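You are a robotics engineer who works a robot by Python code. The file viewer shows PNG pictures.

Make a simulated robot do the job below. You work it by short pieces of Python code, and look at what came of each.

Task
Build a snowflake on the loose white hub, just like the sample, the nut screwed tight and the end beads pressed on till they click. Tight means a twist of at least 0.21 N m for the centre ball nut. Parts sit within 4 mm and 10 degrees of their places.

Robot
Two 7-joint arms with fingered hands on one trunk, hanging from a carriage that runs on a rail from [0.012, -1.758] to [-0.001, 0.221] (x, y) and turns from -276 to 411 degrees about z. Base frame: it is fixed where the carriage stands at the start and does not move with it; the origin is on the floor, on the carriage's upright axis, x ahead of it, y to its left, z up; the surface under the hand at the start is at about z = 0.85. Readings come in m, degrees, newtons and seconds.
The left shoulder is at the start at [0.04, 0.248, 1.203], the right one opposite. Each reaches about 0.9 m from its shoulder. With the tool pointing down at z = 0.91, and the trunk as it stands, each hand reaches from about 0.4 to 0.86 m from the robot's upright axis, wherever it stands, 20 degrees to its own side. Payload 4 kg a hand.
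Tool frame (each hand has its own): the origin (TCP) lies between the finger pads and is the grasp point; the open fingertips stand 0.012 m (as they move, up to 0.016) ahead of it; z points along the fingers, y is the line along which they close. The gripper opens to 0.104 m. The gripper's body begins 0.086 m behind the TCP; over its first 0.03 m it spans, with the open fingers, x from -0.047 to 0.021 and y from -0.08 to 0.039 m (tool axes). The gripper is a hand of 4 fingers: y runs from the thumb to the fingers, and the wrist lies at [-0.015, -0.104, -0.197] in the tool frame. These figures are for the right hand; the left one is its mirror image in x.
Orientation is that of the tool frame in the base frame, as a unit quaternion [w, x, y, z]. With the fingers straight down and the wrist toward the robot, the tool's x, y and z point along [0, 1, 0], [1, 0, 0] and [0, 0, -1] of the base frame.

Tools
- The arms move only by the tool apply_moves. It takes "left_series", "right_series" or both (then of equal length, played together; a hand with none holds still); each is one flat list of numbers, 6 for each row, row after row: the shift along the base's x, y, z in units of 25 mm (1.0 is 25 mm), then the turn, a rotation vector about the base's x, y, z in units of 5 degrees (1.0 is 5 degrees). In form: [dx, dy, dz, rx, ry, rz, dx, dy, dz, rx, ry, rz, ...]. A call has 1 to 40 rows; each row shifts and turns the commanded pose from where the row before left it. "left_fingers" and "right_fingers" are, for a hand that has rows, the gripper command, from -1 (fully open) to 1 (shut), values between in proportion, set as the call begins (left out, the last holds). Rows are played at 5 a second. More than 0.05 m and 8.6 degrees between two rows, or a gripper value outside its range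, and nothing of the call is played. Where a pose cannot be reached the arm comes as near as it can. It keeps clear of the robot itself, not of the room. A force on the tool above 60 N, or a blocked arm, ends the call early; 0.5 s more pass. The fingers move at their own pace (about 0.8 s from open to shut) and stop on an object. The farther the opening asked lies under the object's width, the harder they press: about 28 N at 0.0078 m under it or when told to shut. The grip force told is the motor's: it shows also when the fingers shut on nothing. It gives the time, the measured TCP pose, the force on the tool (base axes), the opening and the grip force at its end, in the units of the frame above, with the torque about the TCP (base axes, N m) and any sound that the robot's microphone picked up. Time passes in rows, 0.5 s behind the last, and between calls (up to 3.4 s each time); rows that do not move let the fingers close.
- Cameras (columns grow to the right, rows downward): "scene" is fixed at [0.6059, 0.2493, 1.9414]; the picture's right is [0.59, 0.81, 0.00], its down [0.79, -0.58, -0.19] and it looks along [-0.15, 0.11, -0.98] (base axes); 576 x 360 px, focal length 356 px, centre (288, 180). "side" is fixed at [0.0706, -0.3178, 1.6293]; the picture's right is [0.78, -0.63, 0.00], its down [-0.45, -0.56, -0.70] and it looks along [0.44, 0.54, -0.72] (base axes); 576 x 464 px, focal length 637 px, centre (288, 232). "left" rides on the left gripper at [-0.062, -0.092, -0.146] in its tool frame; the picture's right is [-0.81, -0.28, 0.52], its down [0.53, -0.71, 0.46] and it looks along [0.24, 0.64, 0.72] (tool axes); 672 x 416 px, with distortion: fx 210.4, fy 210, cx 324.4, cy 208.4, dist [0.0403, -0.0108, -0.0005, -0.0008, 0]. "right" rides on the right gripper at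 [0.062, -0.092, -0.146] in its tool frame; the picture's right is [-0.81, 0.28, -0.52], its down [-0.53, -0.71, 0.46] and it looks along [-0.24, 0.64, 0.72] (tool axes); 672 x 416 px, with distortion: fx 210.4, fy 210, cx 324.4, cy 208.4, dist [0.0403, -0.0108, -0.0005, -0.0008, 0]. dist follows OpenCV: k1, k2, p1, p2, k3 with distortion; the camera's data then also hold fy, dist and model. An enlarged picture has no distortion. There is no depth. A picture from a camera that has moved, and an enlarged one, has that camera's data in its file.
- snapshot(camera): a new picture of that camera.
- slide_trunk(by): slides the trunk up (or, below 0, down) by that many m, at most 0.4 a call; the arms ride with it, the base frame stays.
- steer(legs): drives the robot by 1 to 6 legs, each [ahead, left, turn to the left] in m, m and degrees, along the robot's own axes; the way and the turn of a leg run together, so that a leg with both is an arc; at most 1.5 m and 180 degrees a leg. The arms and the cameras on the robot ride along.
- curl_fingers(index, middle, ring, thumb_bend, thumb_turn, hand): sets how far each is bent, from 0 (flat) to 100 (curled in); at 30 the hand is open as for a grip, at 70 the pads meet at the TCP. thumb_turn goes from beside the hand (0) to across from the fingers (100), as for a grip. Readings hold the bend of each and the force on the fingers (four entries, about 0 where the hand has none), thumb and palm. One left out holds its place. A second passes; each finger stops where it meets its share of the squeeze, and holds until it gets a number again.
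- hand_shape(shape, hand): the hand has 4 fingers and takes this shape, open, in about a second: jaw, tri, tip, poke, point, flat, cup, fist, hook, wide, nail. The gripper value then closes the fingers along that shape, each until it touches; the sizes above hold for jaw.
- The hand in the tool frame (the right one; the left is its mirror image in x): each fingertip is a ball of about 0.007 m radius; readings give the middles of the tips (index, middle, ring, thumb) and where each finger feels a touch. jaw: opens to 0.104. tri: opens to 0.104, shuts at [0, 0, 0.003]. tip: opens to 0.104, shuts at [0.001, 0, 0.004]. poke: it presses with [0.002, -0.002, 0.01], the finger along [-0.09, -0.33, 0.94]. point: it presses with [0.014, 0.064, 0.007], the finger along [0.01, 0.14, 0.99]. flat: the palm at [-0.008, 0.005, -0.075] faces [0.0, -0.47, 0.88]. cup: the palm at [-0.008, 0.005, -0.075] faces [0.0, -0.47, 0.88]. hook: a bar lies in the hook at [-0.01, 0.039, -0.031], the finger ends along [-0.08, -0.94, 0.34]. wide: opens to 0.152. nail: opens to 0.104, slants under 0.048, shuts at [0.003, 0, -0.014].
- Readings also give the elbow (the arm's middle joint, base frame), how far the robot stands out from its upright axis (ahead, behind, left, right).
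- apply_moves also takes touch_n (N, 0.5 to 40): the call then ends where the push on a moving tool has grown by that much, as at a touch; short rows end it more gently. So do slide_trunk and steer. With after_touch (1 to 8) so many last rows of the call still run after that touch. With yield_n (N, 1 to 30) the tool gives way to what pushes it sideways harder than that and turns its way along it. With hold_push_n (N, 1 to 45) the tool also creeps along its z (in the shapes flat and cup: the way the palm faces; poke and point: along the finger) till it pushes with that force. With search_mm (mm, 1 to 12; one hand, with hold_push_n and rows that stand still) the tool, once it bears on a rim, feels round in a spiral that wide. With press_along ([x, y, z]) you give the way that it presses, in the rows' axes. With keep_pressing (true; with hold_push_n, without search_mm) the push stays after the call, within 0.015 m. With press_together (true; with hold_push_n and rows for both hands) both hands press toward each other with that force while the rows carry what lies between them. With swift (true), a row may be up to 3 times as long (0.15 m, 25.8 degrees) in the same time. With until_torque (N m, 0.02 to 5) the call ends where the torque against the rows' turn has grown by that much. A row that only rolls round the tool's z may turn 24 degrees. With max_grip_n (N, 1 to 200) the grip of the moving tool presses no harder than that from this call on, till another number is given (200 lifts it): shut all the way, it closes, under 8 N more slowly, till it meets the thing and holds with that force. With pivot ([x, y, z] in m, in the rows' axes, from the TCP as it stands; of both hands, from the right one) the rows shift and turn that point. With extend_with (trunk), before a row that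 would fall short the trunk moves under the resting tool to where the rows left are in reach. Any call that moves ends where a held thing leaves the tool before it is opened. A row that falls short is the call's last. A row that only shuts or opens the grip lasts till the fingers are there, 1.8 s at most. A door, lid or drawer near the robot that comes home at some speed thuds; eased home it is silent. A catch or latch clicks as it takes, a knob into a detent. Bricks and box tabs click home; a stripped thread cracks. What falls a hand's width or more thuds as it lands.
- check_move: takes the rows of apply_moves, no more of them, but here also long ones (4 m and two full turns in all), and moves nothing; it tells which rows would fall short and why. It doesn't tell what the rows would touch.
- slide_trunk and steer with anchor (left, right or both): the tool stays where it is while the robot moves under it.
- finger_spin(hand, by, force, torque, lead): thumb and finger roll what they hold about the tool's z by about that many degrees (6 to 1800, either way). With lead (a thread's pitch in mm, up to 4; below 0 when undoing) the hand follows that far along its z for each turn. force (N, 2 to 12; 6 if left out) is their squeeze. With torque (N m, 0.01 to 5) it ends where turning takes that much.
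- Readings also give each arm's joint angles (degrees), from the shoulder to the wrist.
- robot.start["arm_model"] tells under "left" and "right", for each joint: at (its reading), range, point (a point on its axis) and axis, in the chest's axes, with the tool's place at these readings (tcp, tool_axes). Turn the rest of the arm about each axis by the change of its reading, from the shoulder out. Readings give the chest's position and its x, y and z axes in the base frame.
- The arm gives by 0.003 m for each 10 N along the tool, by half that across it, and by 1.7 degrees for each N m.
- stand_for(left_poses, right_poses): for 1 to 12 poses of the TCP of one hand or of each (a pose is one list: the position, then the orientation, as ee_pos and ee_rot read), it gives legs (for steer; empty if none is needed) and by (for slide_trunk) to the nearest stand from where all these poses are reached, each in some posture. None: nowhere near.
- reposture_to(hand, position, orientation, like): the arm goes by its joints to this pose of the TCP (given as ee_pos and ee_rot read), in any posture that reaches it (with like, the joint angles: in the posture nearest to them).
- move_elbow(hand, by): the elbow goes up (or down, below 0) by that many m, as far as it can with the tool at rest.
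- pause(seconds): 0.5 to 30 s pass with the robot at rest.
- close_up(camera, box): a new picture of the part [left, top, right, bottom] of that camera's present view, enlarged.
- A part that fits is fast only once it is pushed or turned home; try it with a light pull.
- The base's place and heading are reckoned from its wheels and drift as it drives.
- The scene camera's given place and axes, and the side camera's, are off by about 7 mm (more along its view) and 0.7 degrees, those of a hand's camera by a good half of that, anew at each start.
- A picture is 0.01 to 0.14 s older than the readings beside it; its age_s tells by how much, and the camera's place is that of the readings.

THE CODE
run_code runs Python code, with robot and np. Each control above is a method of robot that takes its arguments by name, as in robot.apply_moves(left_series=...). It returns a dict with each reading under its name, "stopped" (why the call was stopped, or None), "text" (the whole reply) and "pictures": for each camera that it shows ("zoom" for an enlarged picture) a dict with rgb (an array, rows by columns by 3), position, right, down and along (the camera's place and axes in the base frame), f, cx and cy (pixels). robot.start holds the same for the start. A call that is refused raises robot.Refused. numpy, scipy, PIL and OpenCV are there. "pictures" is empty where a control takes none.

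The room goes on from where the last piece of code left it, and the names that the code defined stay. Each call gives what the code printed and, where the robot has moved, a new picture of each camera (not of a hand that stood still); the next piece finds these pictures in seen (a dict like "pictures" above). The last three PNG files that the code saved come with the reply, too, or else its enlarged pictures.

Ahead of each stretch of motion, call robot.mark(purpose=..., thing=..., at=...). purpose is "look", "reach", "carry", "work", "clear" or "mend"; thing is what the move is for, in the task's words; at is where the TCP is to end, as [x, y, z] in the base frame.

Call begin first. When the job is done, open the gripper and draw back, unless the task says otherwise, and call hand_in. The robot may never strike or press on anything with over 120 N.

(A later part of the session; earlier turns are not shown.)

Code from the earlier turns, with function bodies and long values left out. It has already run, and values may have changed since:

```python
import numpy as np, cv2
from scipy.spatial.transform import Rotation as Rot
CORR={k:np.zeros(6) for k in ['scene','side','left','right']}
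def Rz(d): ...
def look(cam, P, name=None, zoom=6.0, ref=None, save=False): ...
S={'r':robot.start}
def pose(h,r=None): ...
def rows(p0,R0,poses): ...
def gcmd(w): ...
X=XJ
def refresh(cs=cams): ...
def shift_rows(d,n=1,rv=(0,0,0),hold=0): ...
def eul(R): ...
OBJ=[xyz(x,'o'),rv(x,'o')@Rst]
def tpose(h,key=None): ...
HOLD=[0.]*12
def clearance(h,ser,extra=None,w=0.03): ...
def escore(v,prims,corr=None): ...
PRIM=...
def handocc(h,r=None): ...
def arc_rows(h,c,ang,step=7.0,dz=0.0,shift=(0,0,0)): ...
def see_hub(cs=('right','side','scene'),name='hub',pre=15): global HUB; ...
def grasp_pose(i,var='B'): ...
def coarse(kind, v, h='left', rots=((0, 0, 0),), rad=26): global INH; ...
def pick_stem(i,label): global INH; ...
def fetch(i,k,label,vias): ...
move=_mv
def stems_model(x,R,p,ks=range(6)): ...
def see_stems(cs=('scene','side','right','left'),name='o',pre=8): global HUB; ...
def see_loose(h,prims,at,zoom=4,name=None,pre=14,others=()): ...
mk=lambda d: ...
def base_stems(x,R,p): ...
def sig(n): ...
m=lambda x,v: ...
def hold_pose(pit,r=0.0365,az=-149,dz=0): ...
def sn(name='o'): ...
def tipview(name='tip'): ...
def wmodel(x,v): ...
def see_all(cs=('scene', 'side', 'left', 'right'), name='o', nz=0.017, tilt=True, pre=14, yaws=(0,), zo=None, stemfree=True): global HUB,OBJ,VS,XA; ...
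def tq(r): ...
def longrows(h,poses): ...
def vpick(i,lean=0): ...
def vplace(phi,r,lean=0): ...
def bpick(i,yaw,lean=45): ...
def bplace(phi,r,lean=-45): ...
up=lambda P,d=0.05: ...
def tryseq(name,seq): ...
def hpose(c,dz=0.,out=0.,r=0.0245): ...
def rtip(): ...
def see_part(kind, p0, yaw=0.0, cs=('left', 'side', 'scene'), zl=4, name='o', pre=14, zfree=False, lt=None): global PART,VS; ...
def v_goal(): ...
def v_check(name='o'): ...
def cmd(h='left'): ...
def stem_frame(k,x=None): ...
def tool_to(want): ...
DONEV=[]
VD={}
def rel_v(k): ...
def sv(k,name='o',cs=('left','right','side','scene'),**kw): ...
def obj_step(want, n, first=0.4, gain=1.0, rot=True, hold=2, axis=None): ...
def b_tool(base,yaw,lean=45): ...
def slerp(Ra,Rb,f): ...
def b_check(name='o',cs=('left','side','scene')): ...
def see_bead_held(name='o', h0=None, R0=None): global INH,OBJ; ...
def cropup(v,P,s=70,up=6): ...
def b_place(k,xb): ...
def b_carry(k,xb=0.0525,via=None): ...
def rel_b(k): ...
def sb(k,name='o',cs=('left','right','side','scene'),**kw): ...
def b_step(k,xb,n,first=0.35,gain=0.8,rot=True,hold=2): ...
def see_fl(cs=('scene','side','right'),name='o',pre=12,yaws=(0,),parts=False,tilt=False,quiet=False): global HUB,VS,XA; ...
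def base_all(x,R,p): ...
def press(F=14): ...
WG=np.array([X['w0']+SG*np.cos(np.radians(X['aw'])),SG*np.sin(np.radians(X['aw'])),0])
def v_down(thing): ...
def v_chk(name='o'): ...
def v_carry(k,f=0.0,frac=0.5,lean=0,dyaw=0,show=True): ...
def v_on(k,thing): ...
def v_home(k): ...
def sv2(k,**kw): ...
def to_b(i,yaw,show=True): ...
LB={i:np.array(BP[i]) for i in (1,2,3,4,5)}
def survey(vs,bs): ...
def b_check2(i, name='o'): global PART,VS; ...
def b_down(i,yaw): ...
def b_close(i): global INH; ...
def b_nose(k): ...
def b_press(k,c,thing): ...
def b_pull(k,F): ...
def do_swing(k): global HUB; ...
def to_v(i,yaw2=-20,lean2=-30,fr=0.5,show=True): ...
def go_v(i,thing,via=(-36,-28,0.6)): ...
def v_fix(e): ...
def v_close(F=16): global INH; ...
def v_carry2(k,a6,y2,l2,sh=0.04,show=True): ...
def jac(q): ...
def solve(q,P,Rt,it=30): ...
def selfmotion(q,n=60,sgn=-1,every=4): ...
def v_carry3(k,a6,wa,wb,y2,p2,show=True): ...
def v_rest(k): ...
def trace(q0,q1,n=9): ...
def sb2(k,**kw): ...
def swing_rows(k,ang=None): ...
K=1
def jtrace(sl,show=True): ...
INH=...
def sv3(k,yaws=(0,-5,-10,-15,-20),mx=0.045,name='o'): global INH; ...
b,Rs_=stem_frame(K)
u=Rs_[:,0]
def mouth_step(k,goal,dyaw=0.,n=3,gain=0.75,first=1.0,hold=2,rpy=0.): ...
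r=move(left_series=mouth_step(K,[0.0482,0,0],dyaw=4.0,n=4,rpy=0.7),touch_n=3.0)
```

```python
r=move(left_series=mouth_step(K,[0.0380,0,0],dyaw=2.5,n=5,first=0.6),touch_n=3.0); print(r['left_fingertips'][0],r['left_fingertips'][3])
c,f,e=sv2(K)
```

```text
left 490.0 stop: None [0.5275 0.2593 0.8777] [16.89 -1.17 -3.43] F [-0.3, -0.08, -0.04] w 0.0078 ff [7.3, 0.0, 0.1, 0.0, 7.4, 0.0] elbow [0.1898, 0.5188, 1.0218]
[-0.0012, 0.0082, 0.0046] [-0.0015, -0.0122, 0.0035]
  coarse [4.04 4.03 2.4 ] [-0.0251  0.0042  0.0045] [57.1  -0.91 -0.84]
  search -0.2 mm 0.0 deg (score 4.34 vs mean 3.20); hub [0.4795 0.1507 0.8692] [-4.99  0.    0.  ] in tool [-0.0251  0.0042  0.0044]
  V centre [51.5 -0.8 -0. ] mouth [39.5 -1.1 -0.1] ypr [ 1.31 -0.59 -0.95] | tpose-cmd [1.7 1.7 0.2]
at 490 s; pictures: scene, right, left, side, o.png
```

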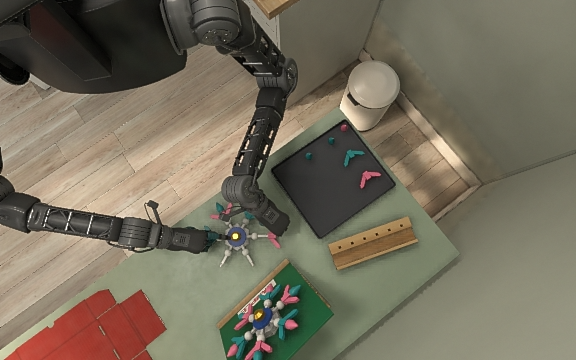

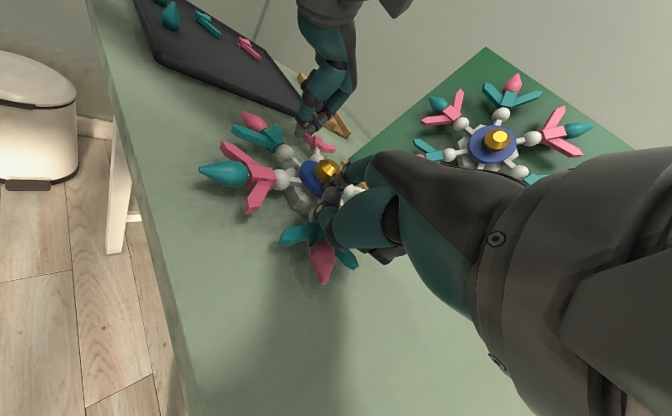

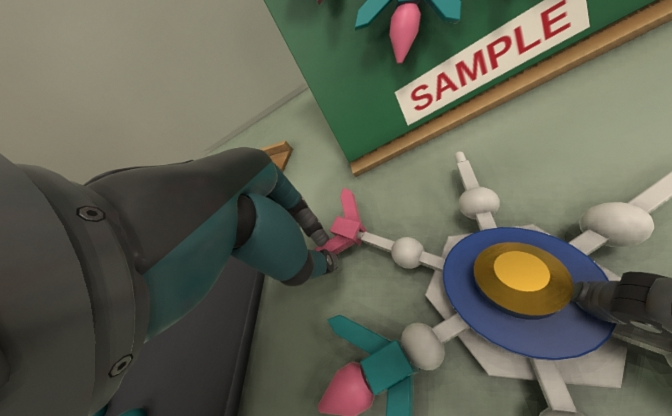

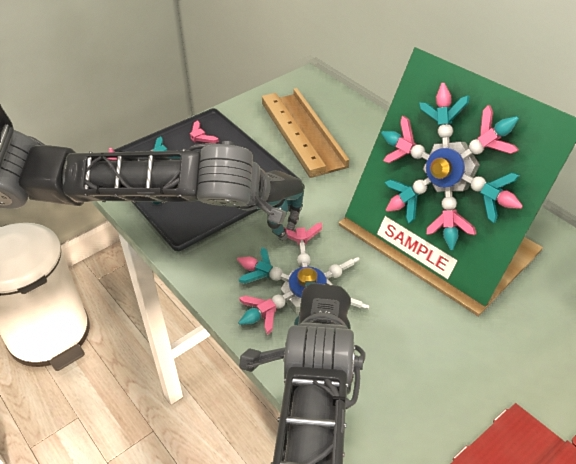

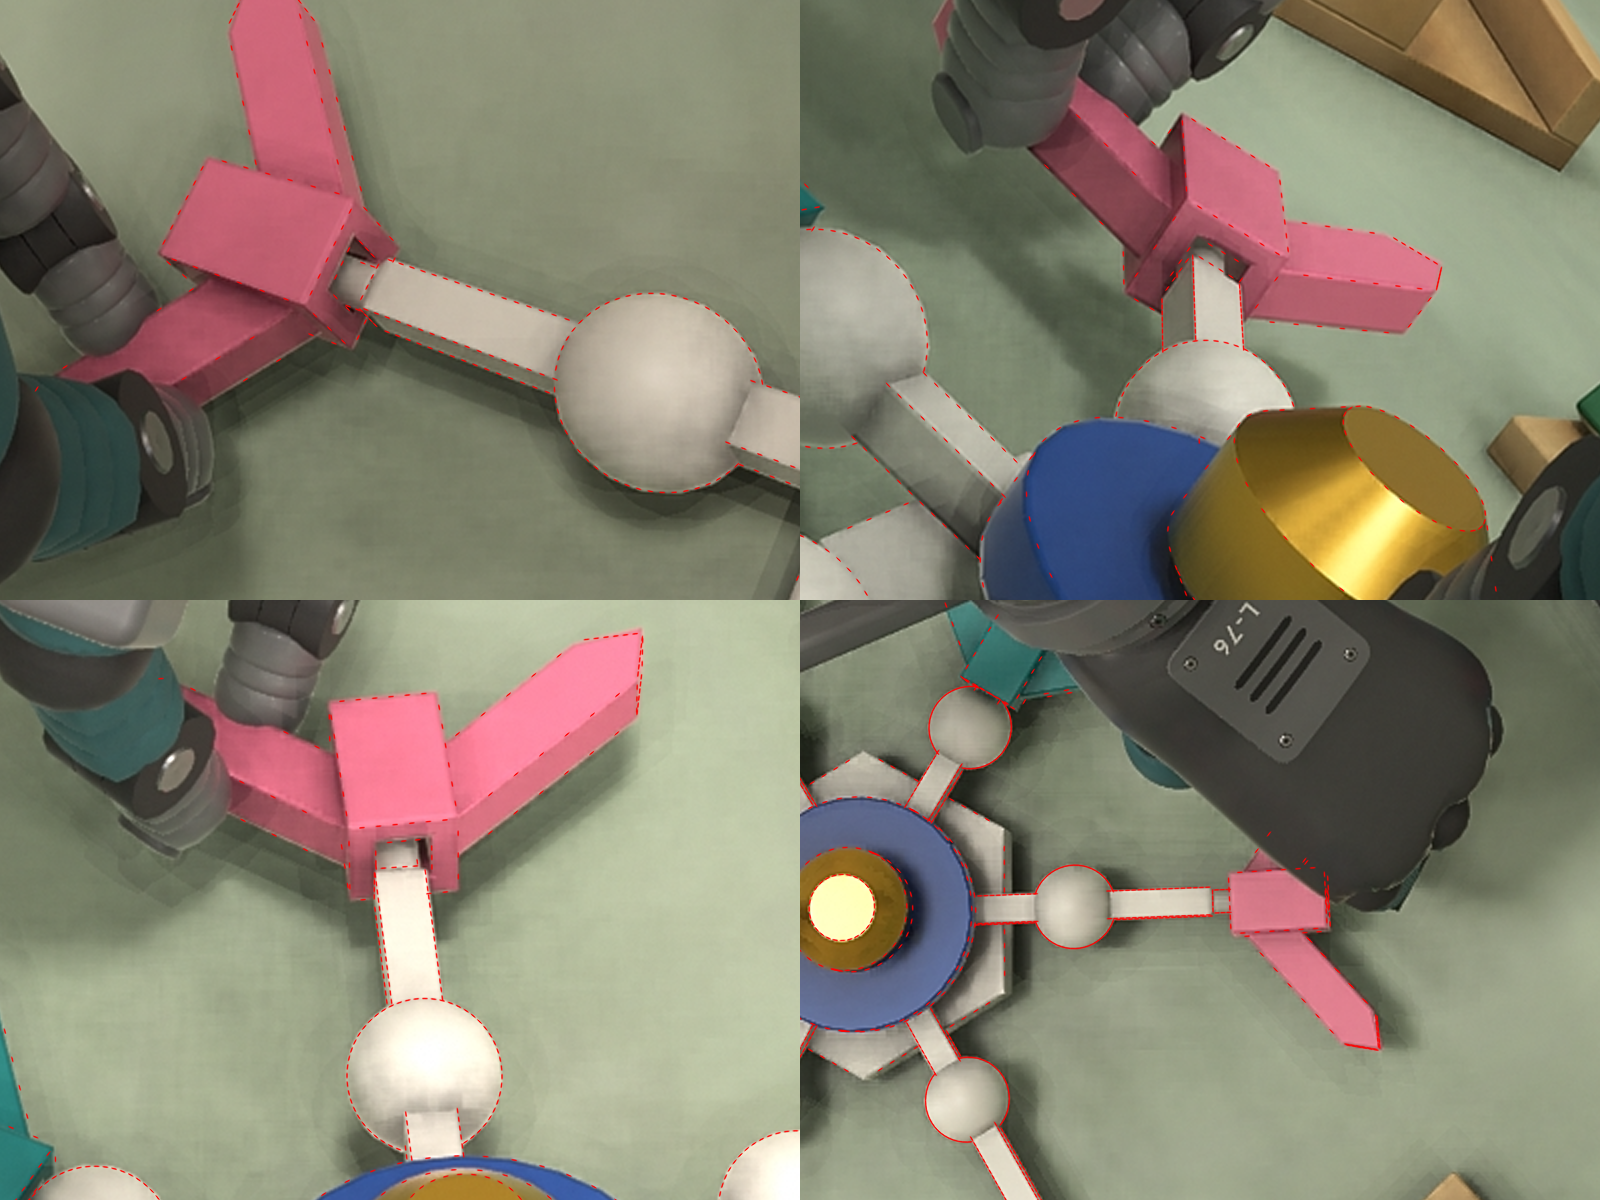

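```python
r=move(left_series=mouth_step(K,[0.0325,0.0002,0],dyaw=-0.8,n=6,first=0.3,gain=0.95,rpy=0.5),touch_n=2.6); print(r['left_fingertips'][0],r['left_fingertips'][3])
c,f,e=sv2(K)
```

```text
left 491.8 stop: None [0.523  0.2553 0.8783] [16.48 -1.15 -2.86] F [-0.22, 0.11, 0.13] w 0.0089 ff [7.5, 0.1, 0.0, 0.1, 7.4, 0.1] elbow [0.193, 0.5173, 1.0213]
[-0.0012, 0.0082, 0.0046] [-0.0012, -0.0128, 0.0016]
  coarse [3.76 3.64 3.69] [-0.0253  0.0046  0.0043] [56.36 -0.67  0.96]
  search 0.2 mm 0.0 deg (score 4.33 vs mean 3.19); hub [0.4795 0.1507 0.8692] [-4.97  0.    0.  ] in tool [-0.0252  0.0047  0.0044]
  V centre [45.   0.4  0.2] mouth [33.   0.2  0.1] ypr [ 0.72 -0.56  0.9 ] | tpose-cmd [1.  2.  0.3]
at 492 s; pictures: scene, right, left, side, o.png
```

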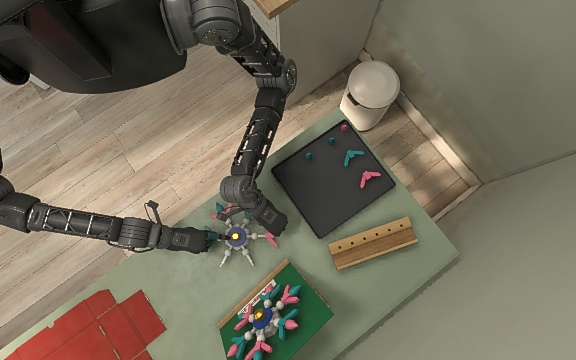

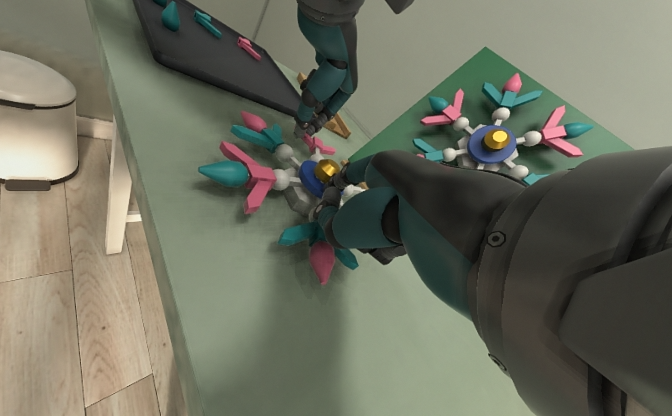

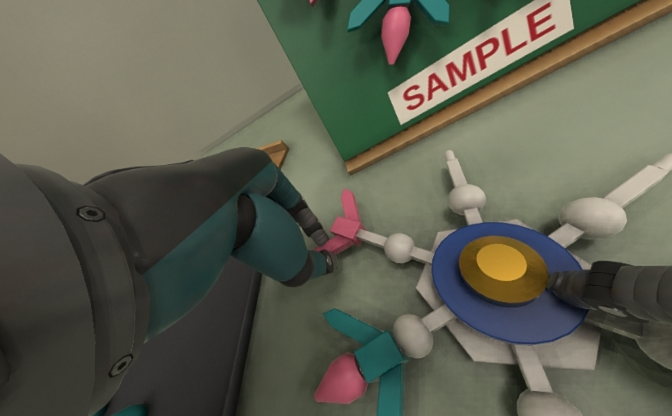

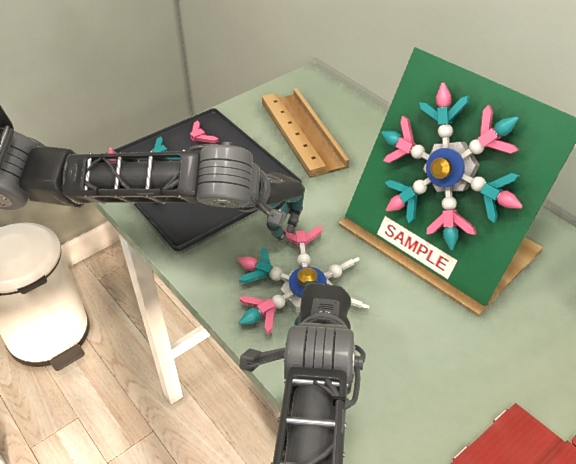

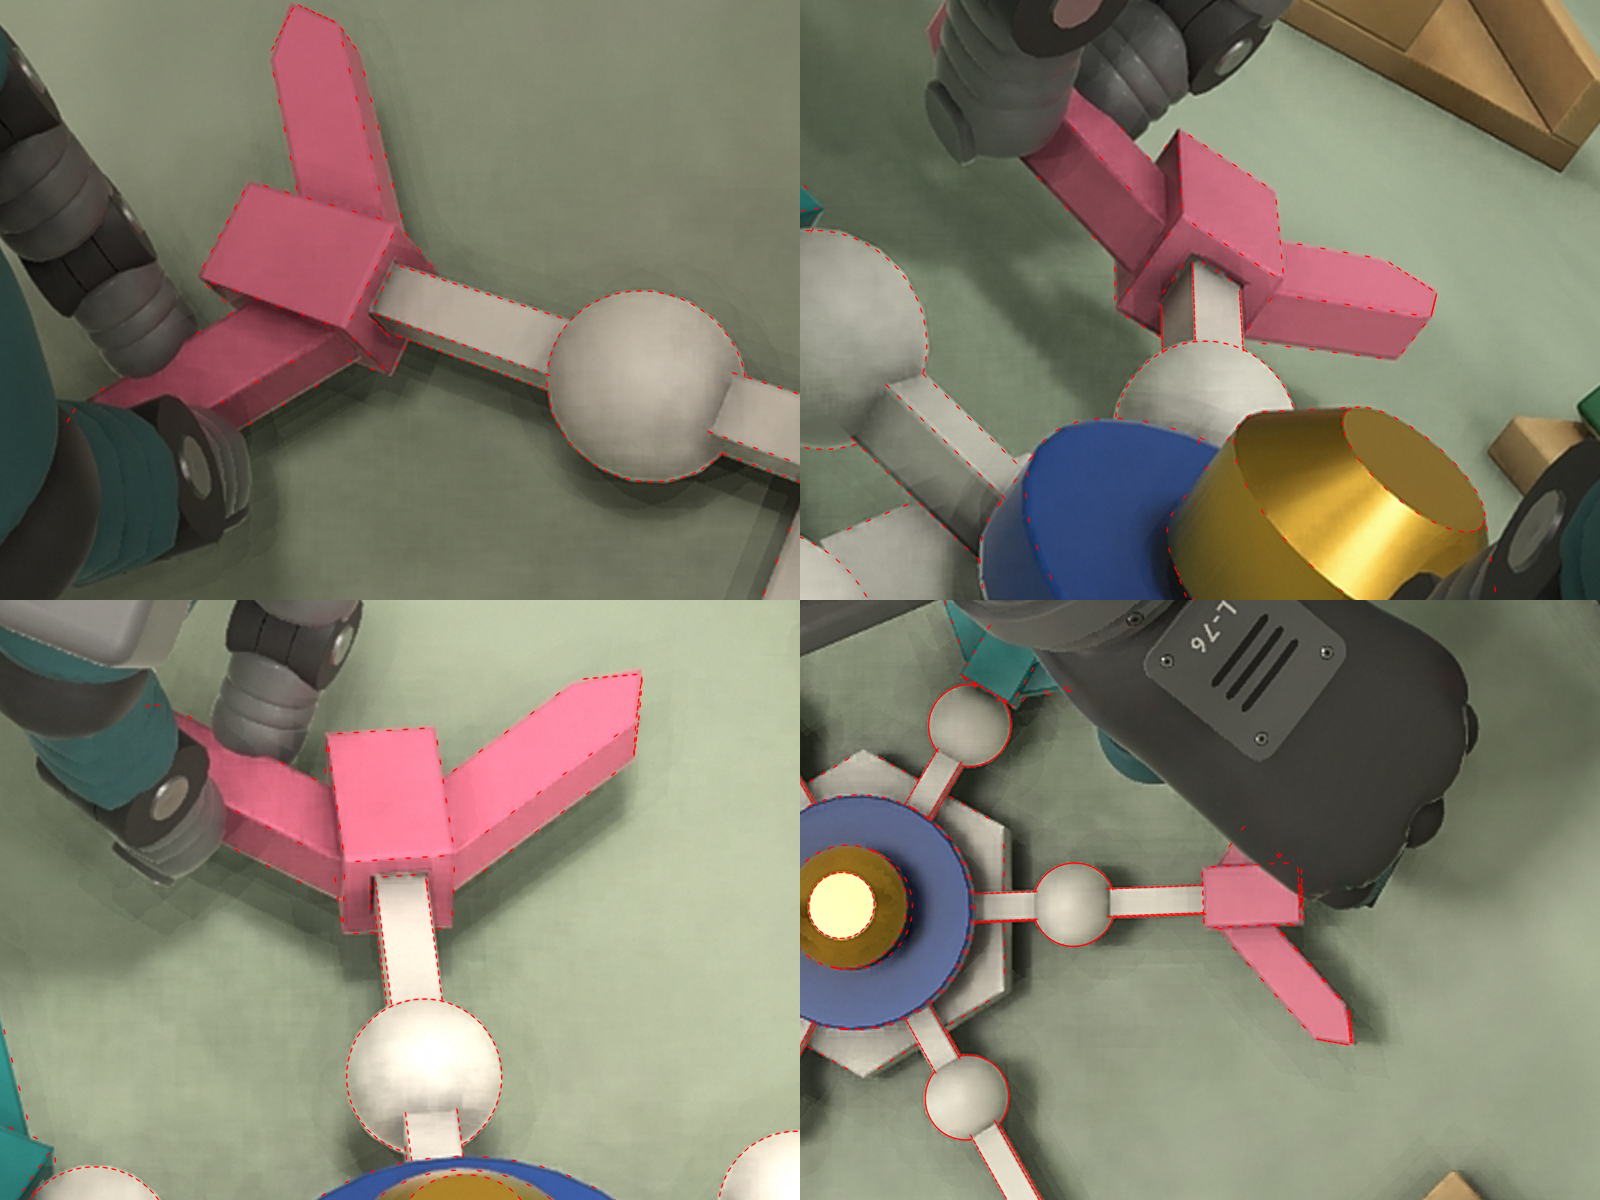

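```python
c=v_home(K)
for i,yw in ((2,-60),(2,-50),(2,-40),(4,-50)):
    sl,pb,ok=to_b(i,yw); jtrace(sl)
```

```text
left 493.9 stop: None [0.509  0.2339 0.8777] [16.48 -1.15 -2.86] F [0.1, 0.88, 0.17] w 0.0076 ff [7.8, 0.1, 0.0, 0.0, 7.2, 0.0] elbow [0.1906, 0.5053, 1.0165]
  search 0.4 mm 0.0 deg (score 4.12 vs mean 3.17); hub [0.4795 0.1501 0.8692] [-5.1  0.   0. ] in tool [-0.026   0.0048  0.005 ]
  V centre [21.4  0.2  0.2] mouth [9.4 0.1 0. ] ypr [ 0.35 -0.5   0.18] | tpose-cmd [1.  2.2 0.9]
B 2 yaw -60 15 every row is in reach
   j6 [-89 -90 -93 -92 -90 -86 -83 -78 -73 -68 -62 -54 -46 -41 -40] 
   end [-91  61  23 138 -52 -40  52] j4 max 143 j7 51 68
B 2 yaw -50 14 every row is in reach
   j6 [-89 -90 -93 -93 -91 -88 -85 -81 -76 -72 -68 -61 -57 -56] 
   end [-87  68  17 140 -44 -56  55] j4 max 143 j7 51 68
B 2 yaw -40 13 every row is in reach
   j6 [-89 -90 -93 -94 -92 -90 -88 -84 -80 -77 -74 -72 -72] 
   end [-75  76   5 140 -37 -72  59] j4 max 143 j7 50 68
B 4 yaw -50 16 left hand would fall short: row 25 (row 25: the arm would meet the robot's body; short by 0.014 m and 8.0 degrees; another posture of the arm reaches the last pose; with 
   j6 [-89 -90 -93 -93 -90 -87 -83 -78 -72 -66 -59 -51 -43 -34 -29 -27] 
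   end [-90  43  30 133 -49 -27  50] j4 max 142 j7 50 68
at 494 s; pictures: scene, right, left, side, o.png
```

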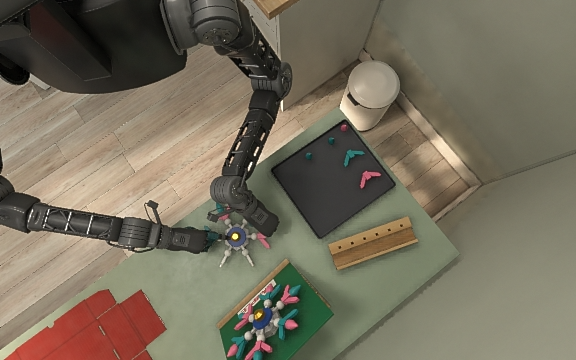

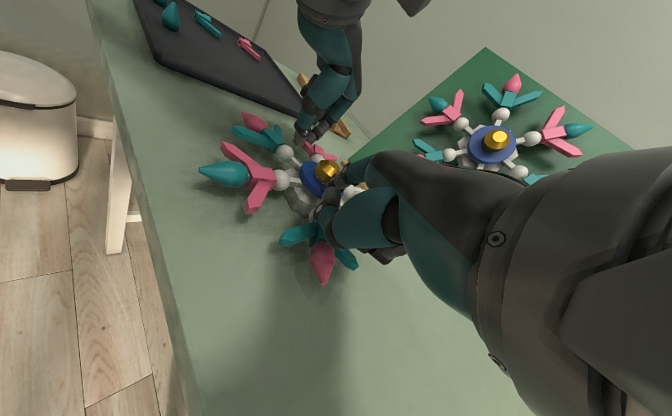

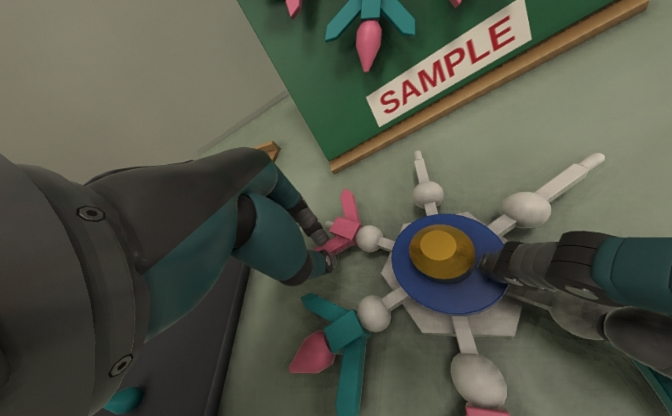

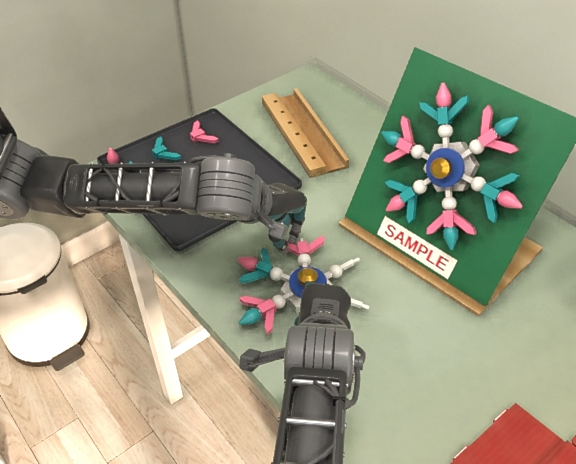

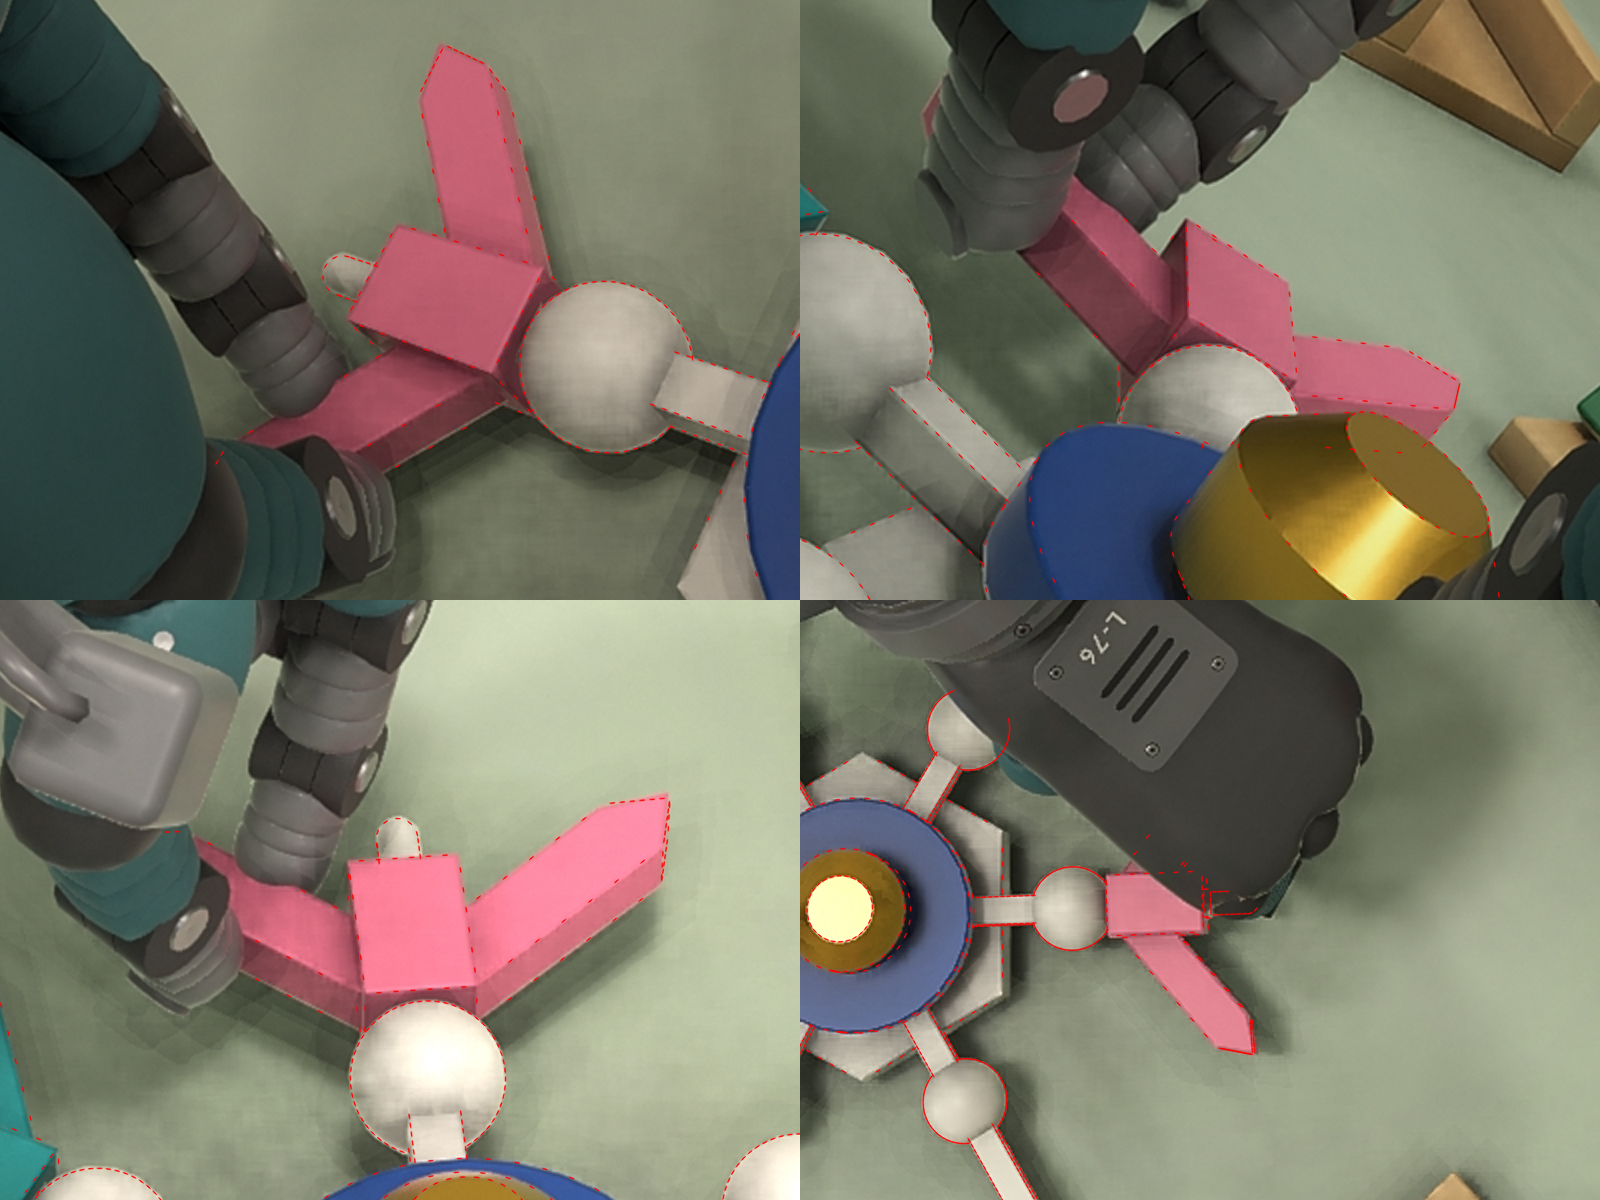

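```python
DONEV.append(K); VD[K]=c[0]
BI,BY=2,-60
sl,pb,ok=to_b(BI,BY); clearance('left',sl+shift_rows([0,0,-0.034],4),w=0.030)
if ok:
    robot.mark(purpose='reach',thing='teal end bead',at=list(pb))
    r=move(left_series=sl+HOLD,left_fingers=gcmd(0.019)); print(r['left_joint angles'])
    see_fl(name=None,parts=True)
    d=b_check2(BI)
```

```text
B 2 yaw -60 15 every row is in reach
 easel clearance min 0.092 (row 0 of 19); hand body above table 0.031
left 498.8 stop: None [0.405  0.4826 0.9041] [-59.96  45.37   0.26] F [-0.07, 0.05, 0.12] w 0.0198 ff [0.0, 0.1, 0.0, 0.0, 0.0, 0.0] elbow [-0.0837, 0.5886, 1.1735]
[-66.5, 11.4, 23.6, 137.5, 23.8, -19.4, -55.7]
  hub [0.4798 0.1508 0.8692] [-5.31  0.    0.  ] 
  yaw [-0.3  1.3 -0.7  1.7  1.5  1.5] droop [-0.9 -0.2 -0.4 -0.4 -0.1 -0.5] lift [-0.5 -0.  -0.1 -0.1  0.2 -0.1]
  V {4: np.float64(21.8), 3: np.float64(21.6), 2: np.float64(21.5), 1: np.float64(21.2)} bead {4: np.float64(35.4), 3: np.float64(35.3), 2: np.float64(35.1)}
 views: le:83/0.33 le:272/0.45 le:271/0.47
  
   tleft [ 1.33 -0.78  3.03  1.42  6.21  1.77] [0.08 0.08 0.08 0.51 0.33 0.29]
  bead off pinch: away from hand -3.5 along-y 4.5 up -34.7 mm | tpose-cmd [0.9 5.4 0.7]
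at 499 s; pictures: scene, right, left, side, o.png
```

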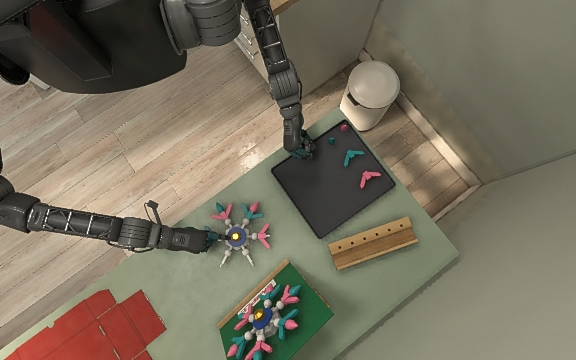

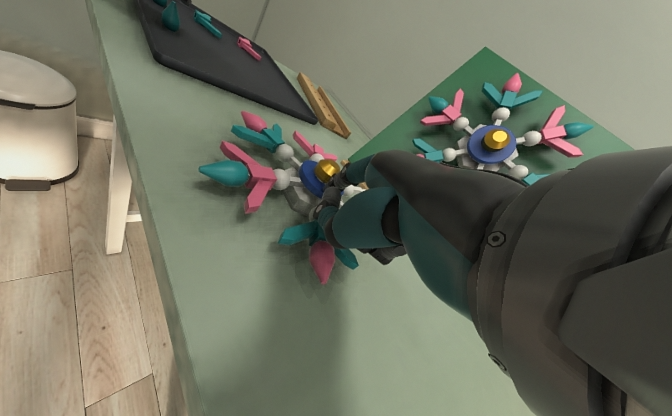

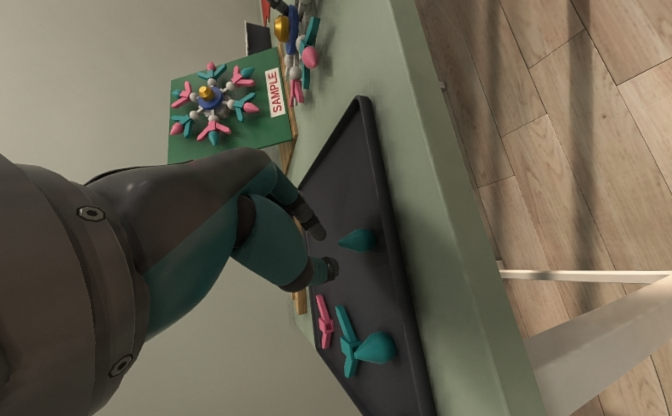

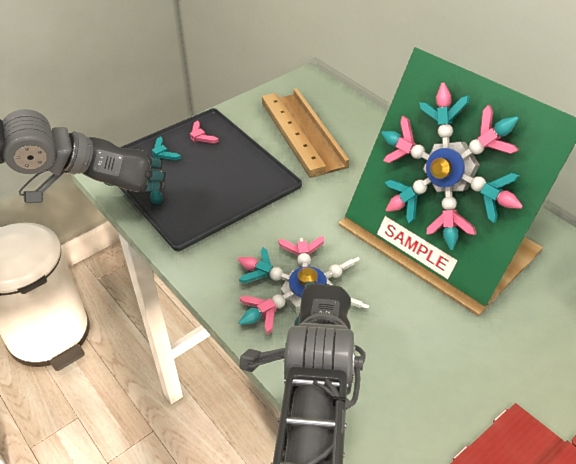

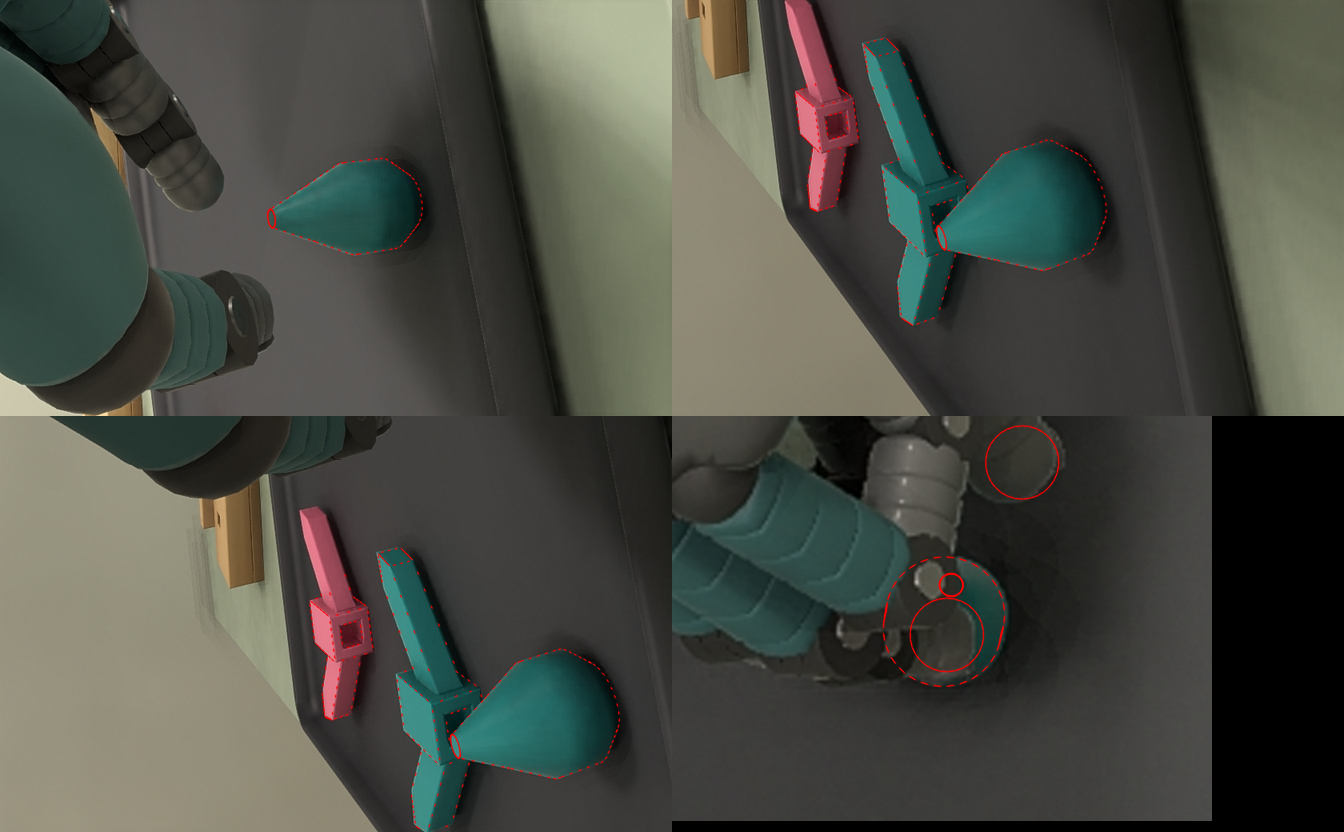

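```python
def b_down(i,yaw,w=0.5):
    pb,Rb=b_tool(LB[i],yaw)
    pt,Rt=tpose('left'); base=w*pt+(1-w)*cmd(); d=pb-base
    sl=rows(pt,Rt,[(pt+np.r_[d[:2]*min(1,3*f),d[2]*f],Rt) for f in (0.1,0.3,0.55,0.8,0.95,1.0)])
    r=move(left_series=sl+HOLD,left_fingers=gcmd(0.030))
    return b_check2(i)
d=b_down(BI,BY,0.65)
```

```text
left 500.5 stop: None [0.4041 0.4765 0.8712] [-60.16  45.41   0.47] F [-0.46, -0.05, 0.2] w 0.0299 ff [0.0, 0.0, 0.1, 0.0, 0.0, 0.0] elbow [-0.0751, 0.5839, 1.1543]
 views: le:53/0.48 le:227/0.54 le:198/0.53
  
   tleft [ 1.   -1.87  2.12  0.59  5.12  1.62] [0.09 0.08 0.08 0.65 0.34 0.32]
  bead off pinch: away from hand 1.2 along-y -1.4 up -1.1 mm | tpose-cmd [0.3 1.6 1.5]
at 501 s; pictures: scene, right, left, side, o.png
```

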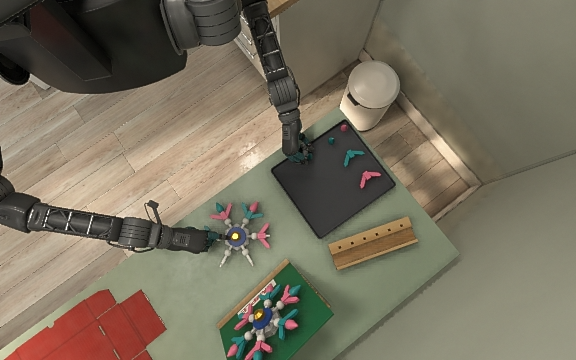

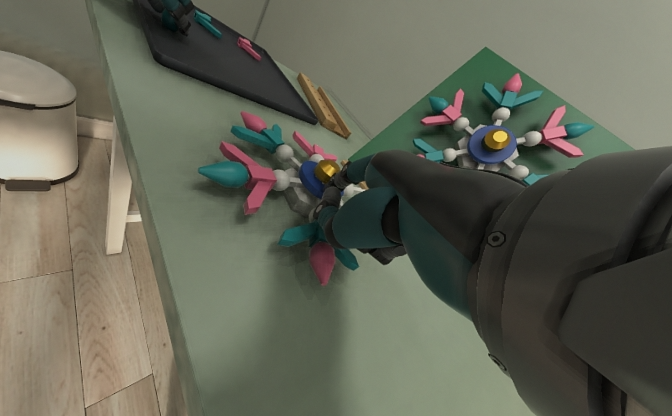

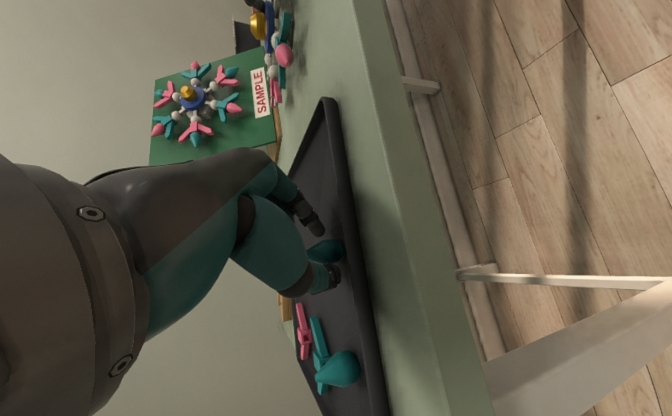

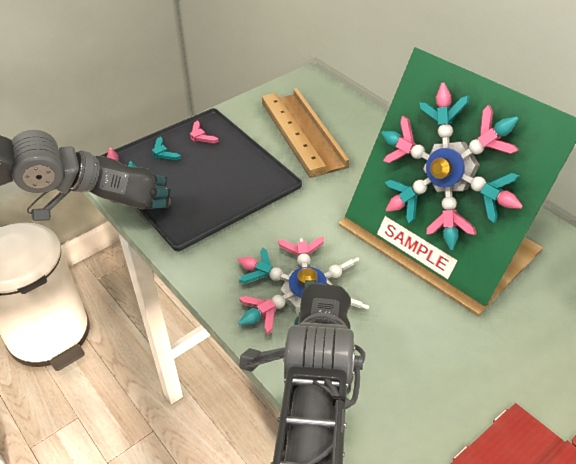

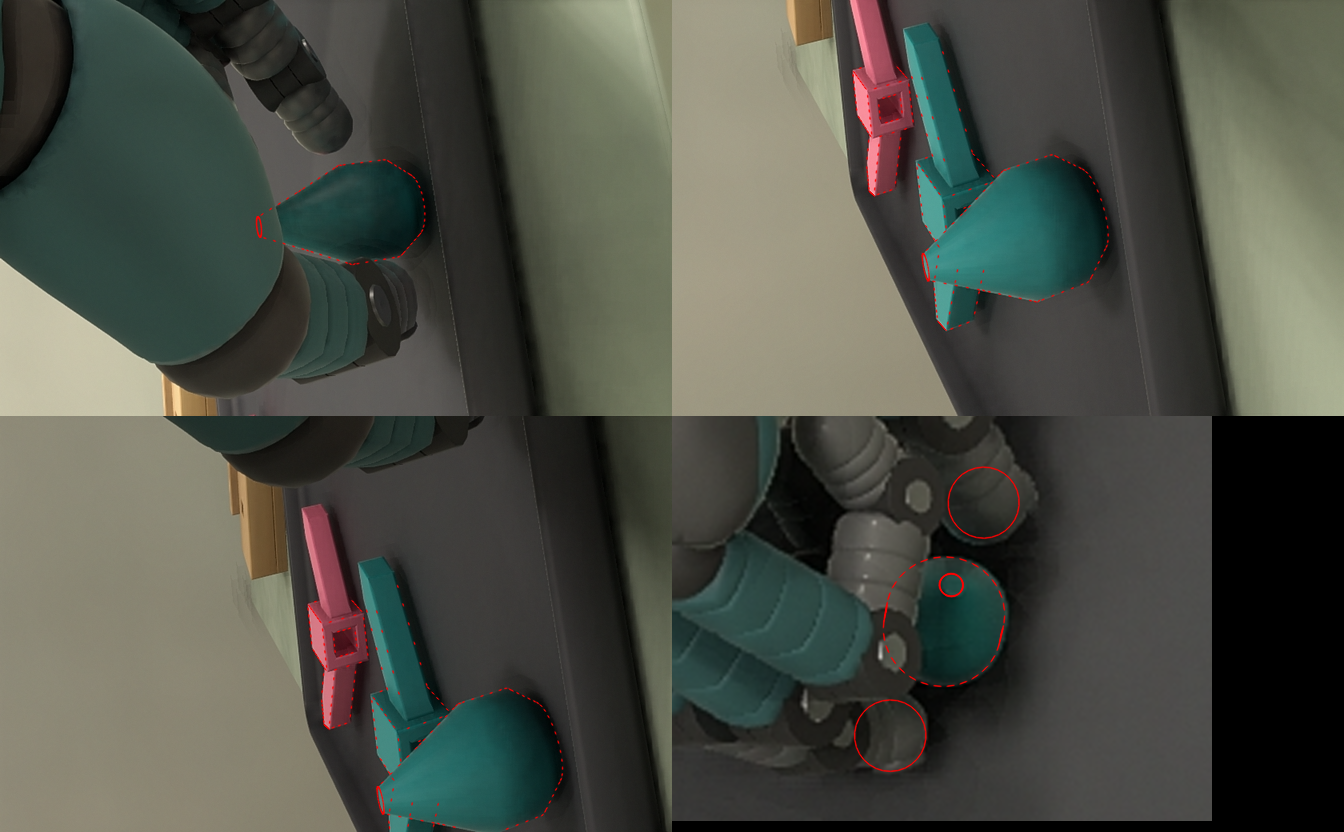

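```python
b_close(BI)
tc=S['r']['left_touch']; INH[0][1]=(tc[0][1]+tc[3][1])/2-0.001
print(S['r']['left_width'],INH[0])
sl,pw,Rw=b_carry(K); jtrace(sl)
```

```text
left 502.3 stop: None [0.404  0.476  0.8714] [-59.96  45.37   0.26] F [0.07, 0.01, 0.31] w 0.0153 ff [5.8, 0.0, 0.0, 0.0, 5.9, 0.0] elbow [-0.0751, 0.5839, 1.1543]
[-0.0001  0.0141  0.0044] [-0.0006 -0.0164  0.0028] [[-0.0007, 0.0089, 0.0053], None, None, [0.0, -0.011, 0.0041]]
0.0153 [-0.011  -0.002   0.0118]
16 [0.5502 0.2504 0.8737] [-34.18 -44.4    0.  ]
 easel clearance min 0.041 (row 15 of 16); hand body above table 0.011
 check: every row is in reach
left fingertips at the last pose, as now bent (base frame): [[0.55, 0.226, 0.872], [0.563, 0.275, 0.907], [0.57, 0.291, 0.902], [0.526, 0.243, 0.872]]
   j6 [-19 -23 -31 -39 -47 -52 -57 -61 -64 -65 -67 -68 -69 -69 -68 -67] 
   end [ -4  23   9  91  75 -67 -13] j4 max 140 j7 -56 -13
at 502 s; pictures: scene, right, left, side, pinch.png
```

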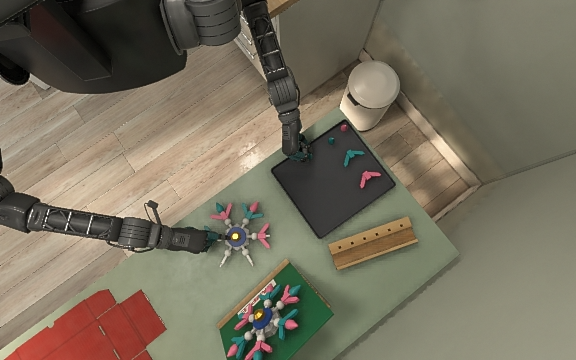

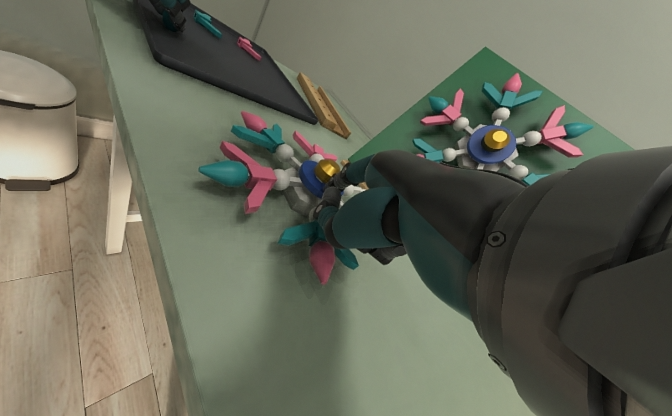

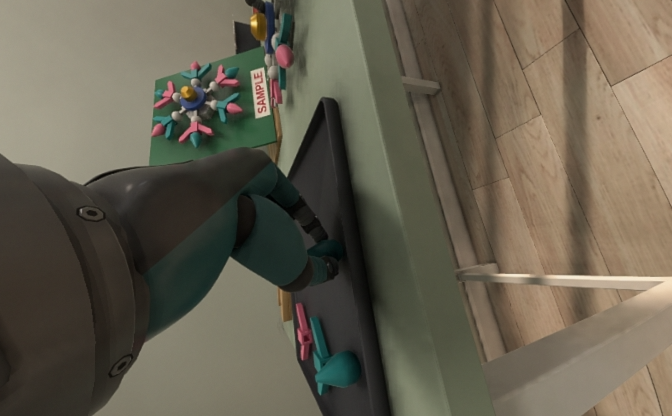

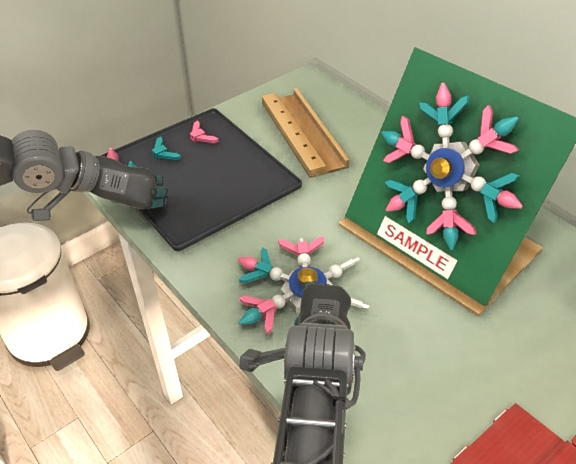

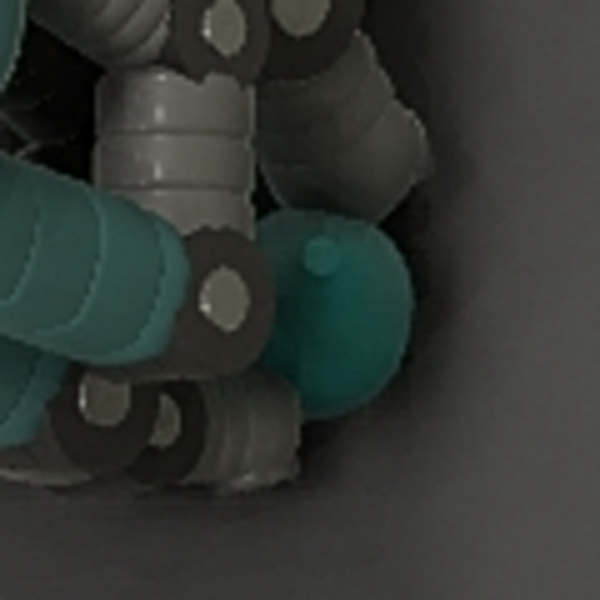

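```python
INH[0]=np.array([-0.0104,-0.002,0.0128])
sl,pw,Rw=b_carry(K)
robot.mark(purpose='carry',thing='teal end bead',at=list(pw))
r=move(left_series=sl+HOLD); print(r['left_joint angles'])
del LB[BI]
c,a=sb2(K)
```

```text
16 [0.5503 0.2507 0.8749] [-34.18 -44.4    0.  ]
 easel clearance min 0.041 (row 15 of 16); hand body above table 0.012
 check: every row is in reach
left fingertips at the last pose, as now bent (base frame): [[0.55, 0.226, 0.873], [0.563, 0.275, 0.909], [0.57, 0.291, 0.904], [0.526, 0.243, 0.873]]
left 506.2 stop: None [0.5543 0.2531 0.8751] [-34.63 -44.63  -0.36] F [0.09, -0.19, -0.14] w 0.0152 ff [5.7, 0.1, 0.0, 0.1, 5.8, 0.1] elbow [0.2068, 0.5211, 1.0269]
[-2.8, 22.9, 9.6, 90.2, 74.6, -67.4, -13.3]
  coarse [2.93 2.93 2.93] [-0.0119 -0.0021  0.0136] [-36.74  63.49 -92.83]
 views: le:703/0.44 ri:394/0.41 si:530/0.45 sc:1026/0.31
  ox=541.55(0.15), oy=237.65(0.15), oz=870.89(0.12), ao1=0.66(1.45), ao2=-0.48(2.06), ao3=-0.99(0.25), odep=0.87(1.21), hx=479.24(0.13), hy=150.48(0.13), ah3=0.08(0.02)
  search 1.6 mm 0.0 deg (score 4.08 vs mean 2.88); hub [0.4792 0.1505 0.8692] [-5.23  0.    0.  ] in tool [-0.0113 -0.0012  0.0156]
  bead base [53.7 -2.5 -2.1] axis yaw -1.3 up -0.7 | tpose-cmd [ 2.9  2.  -0.8]
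at 506 s; pictures: scene, right, left, side, o.png
```

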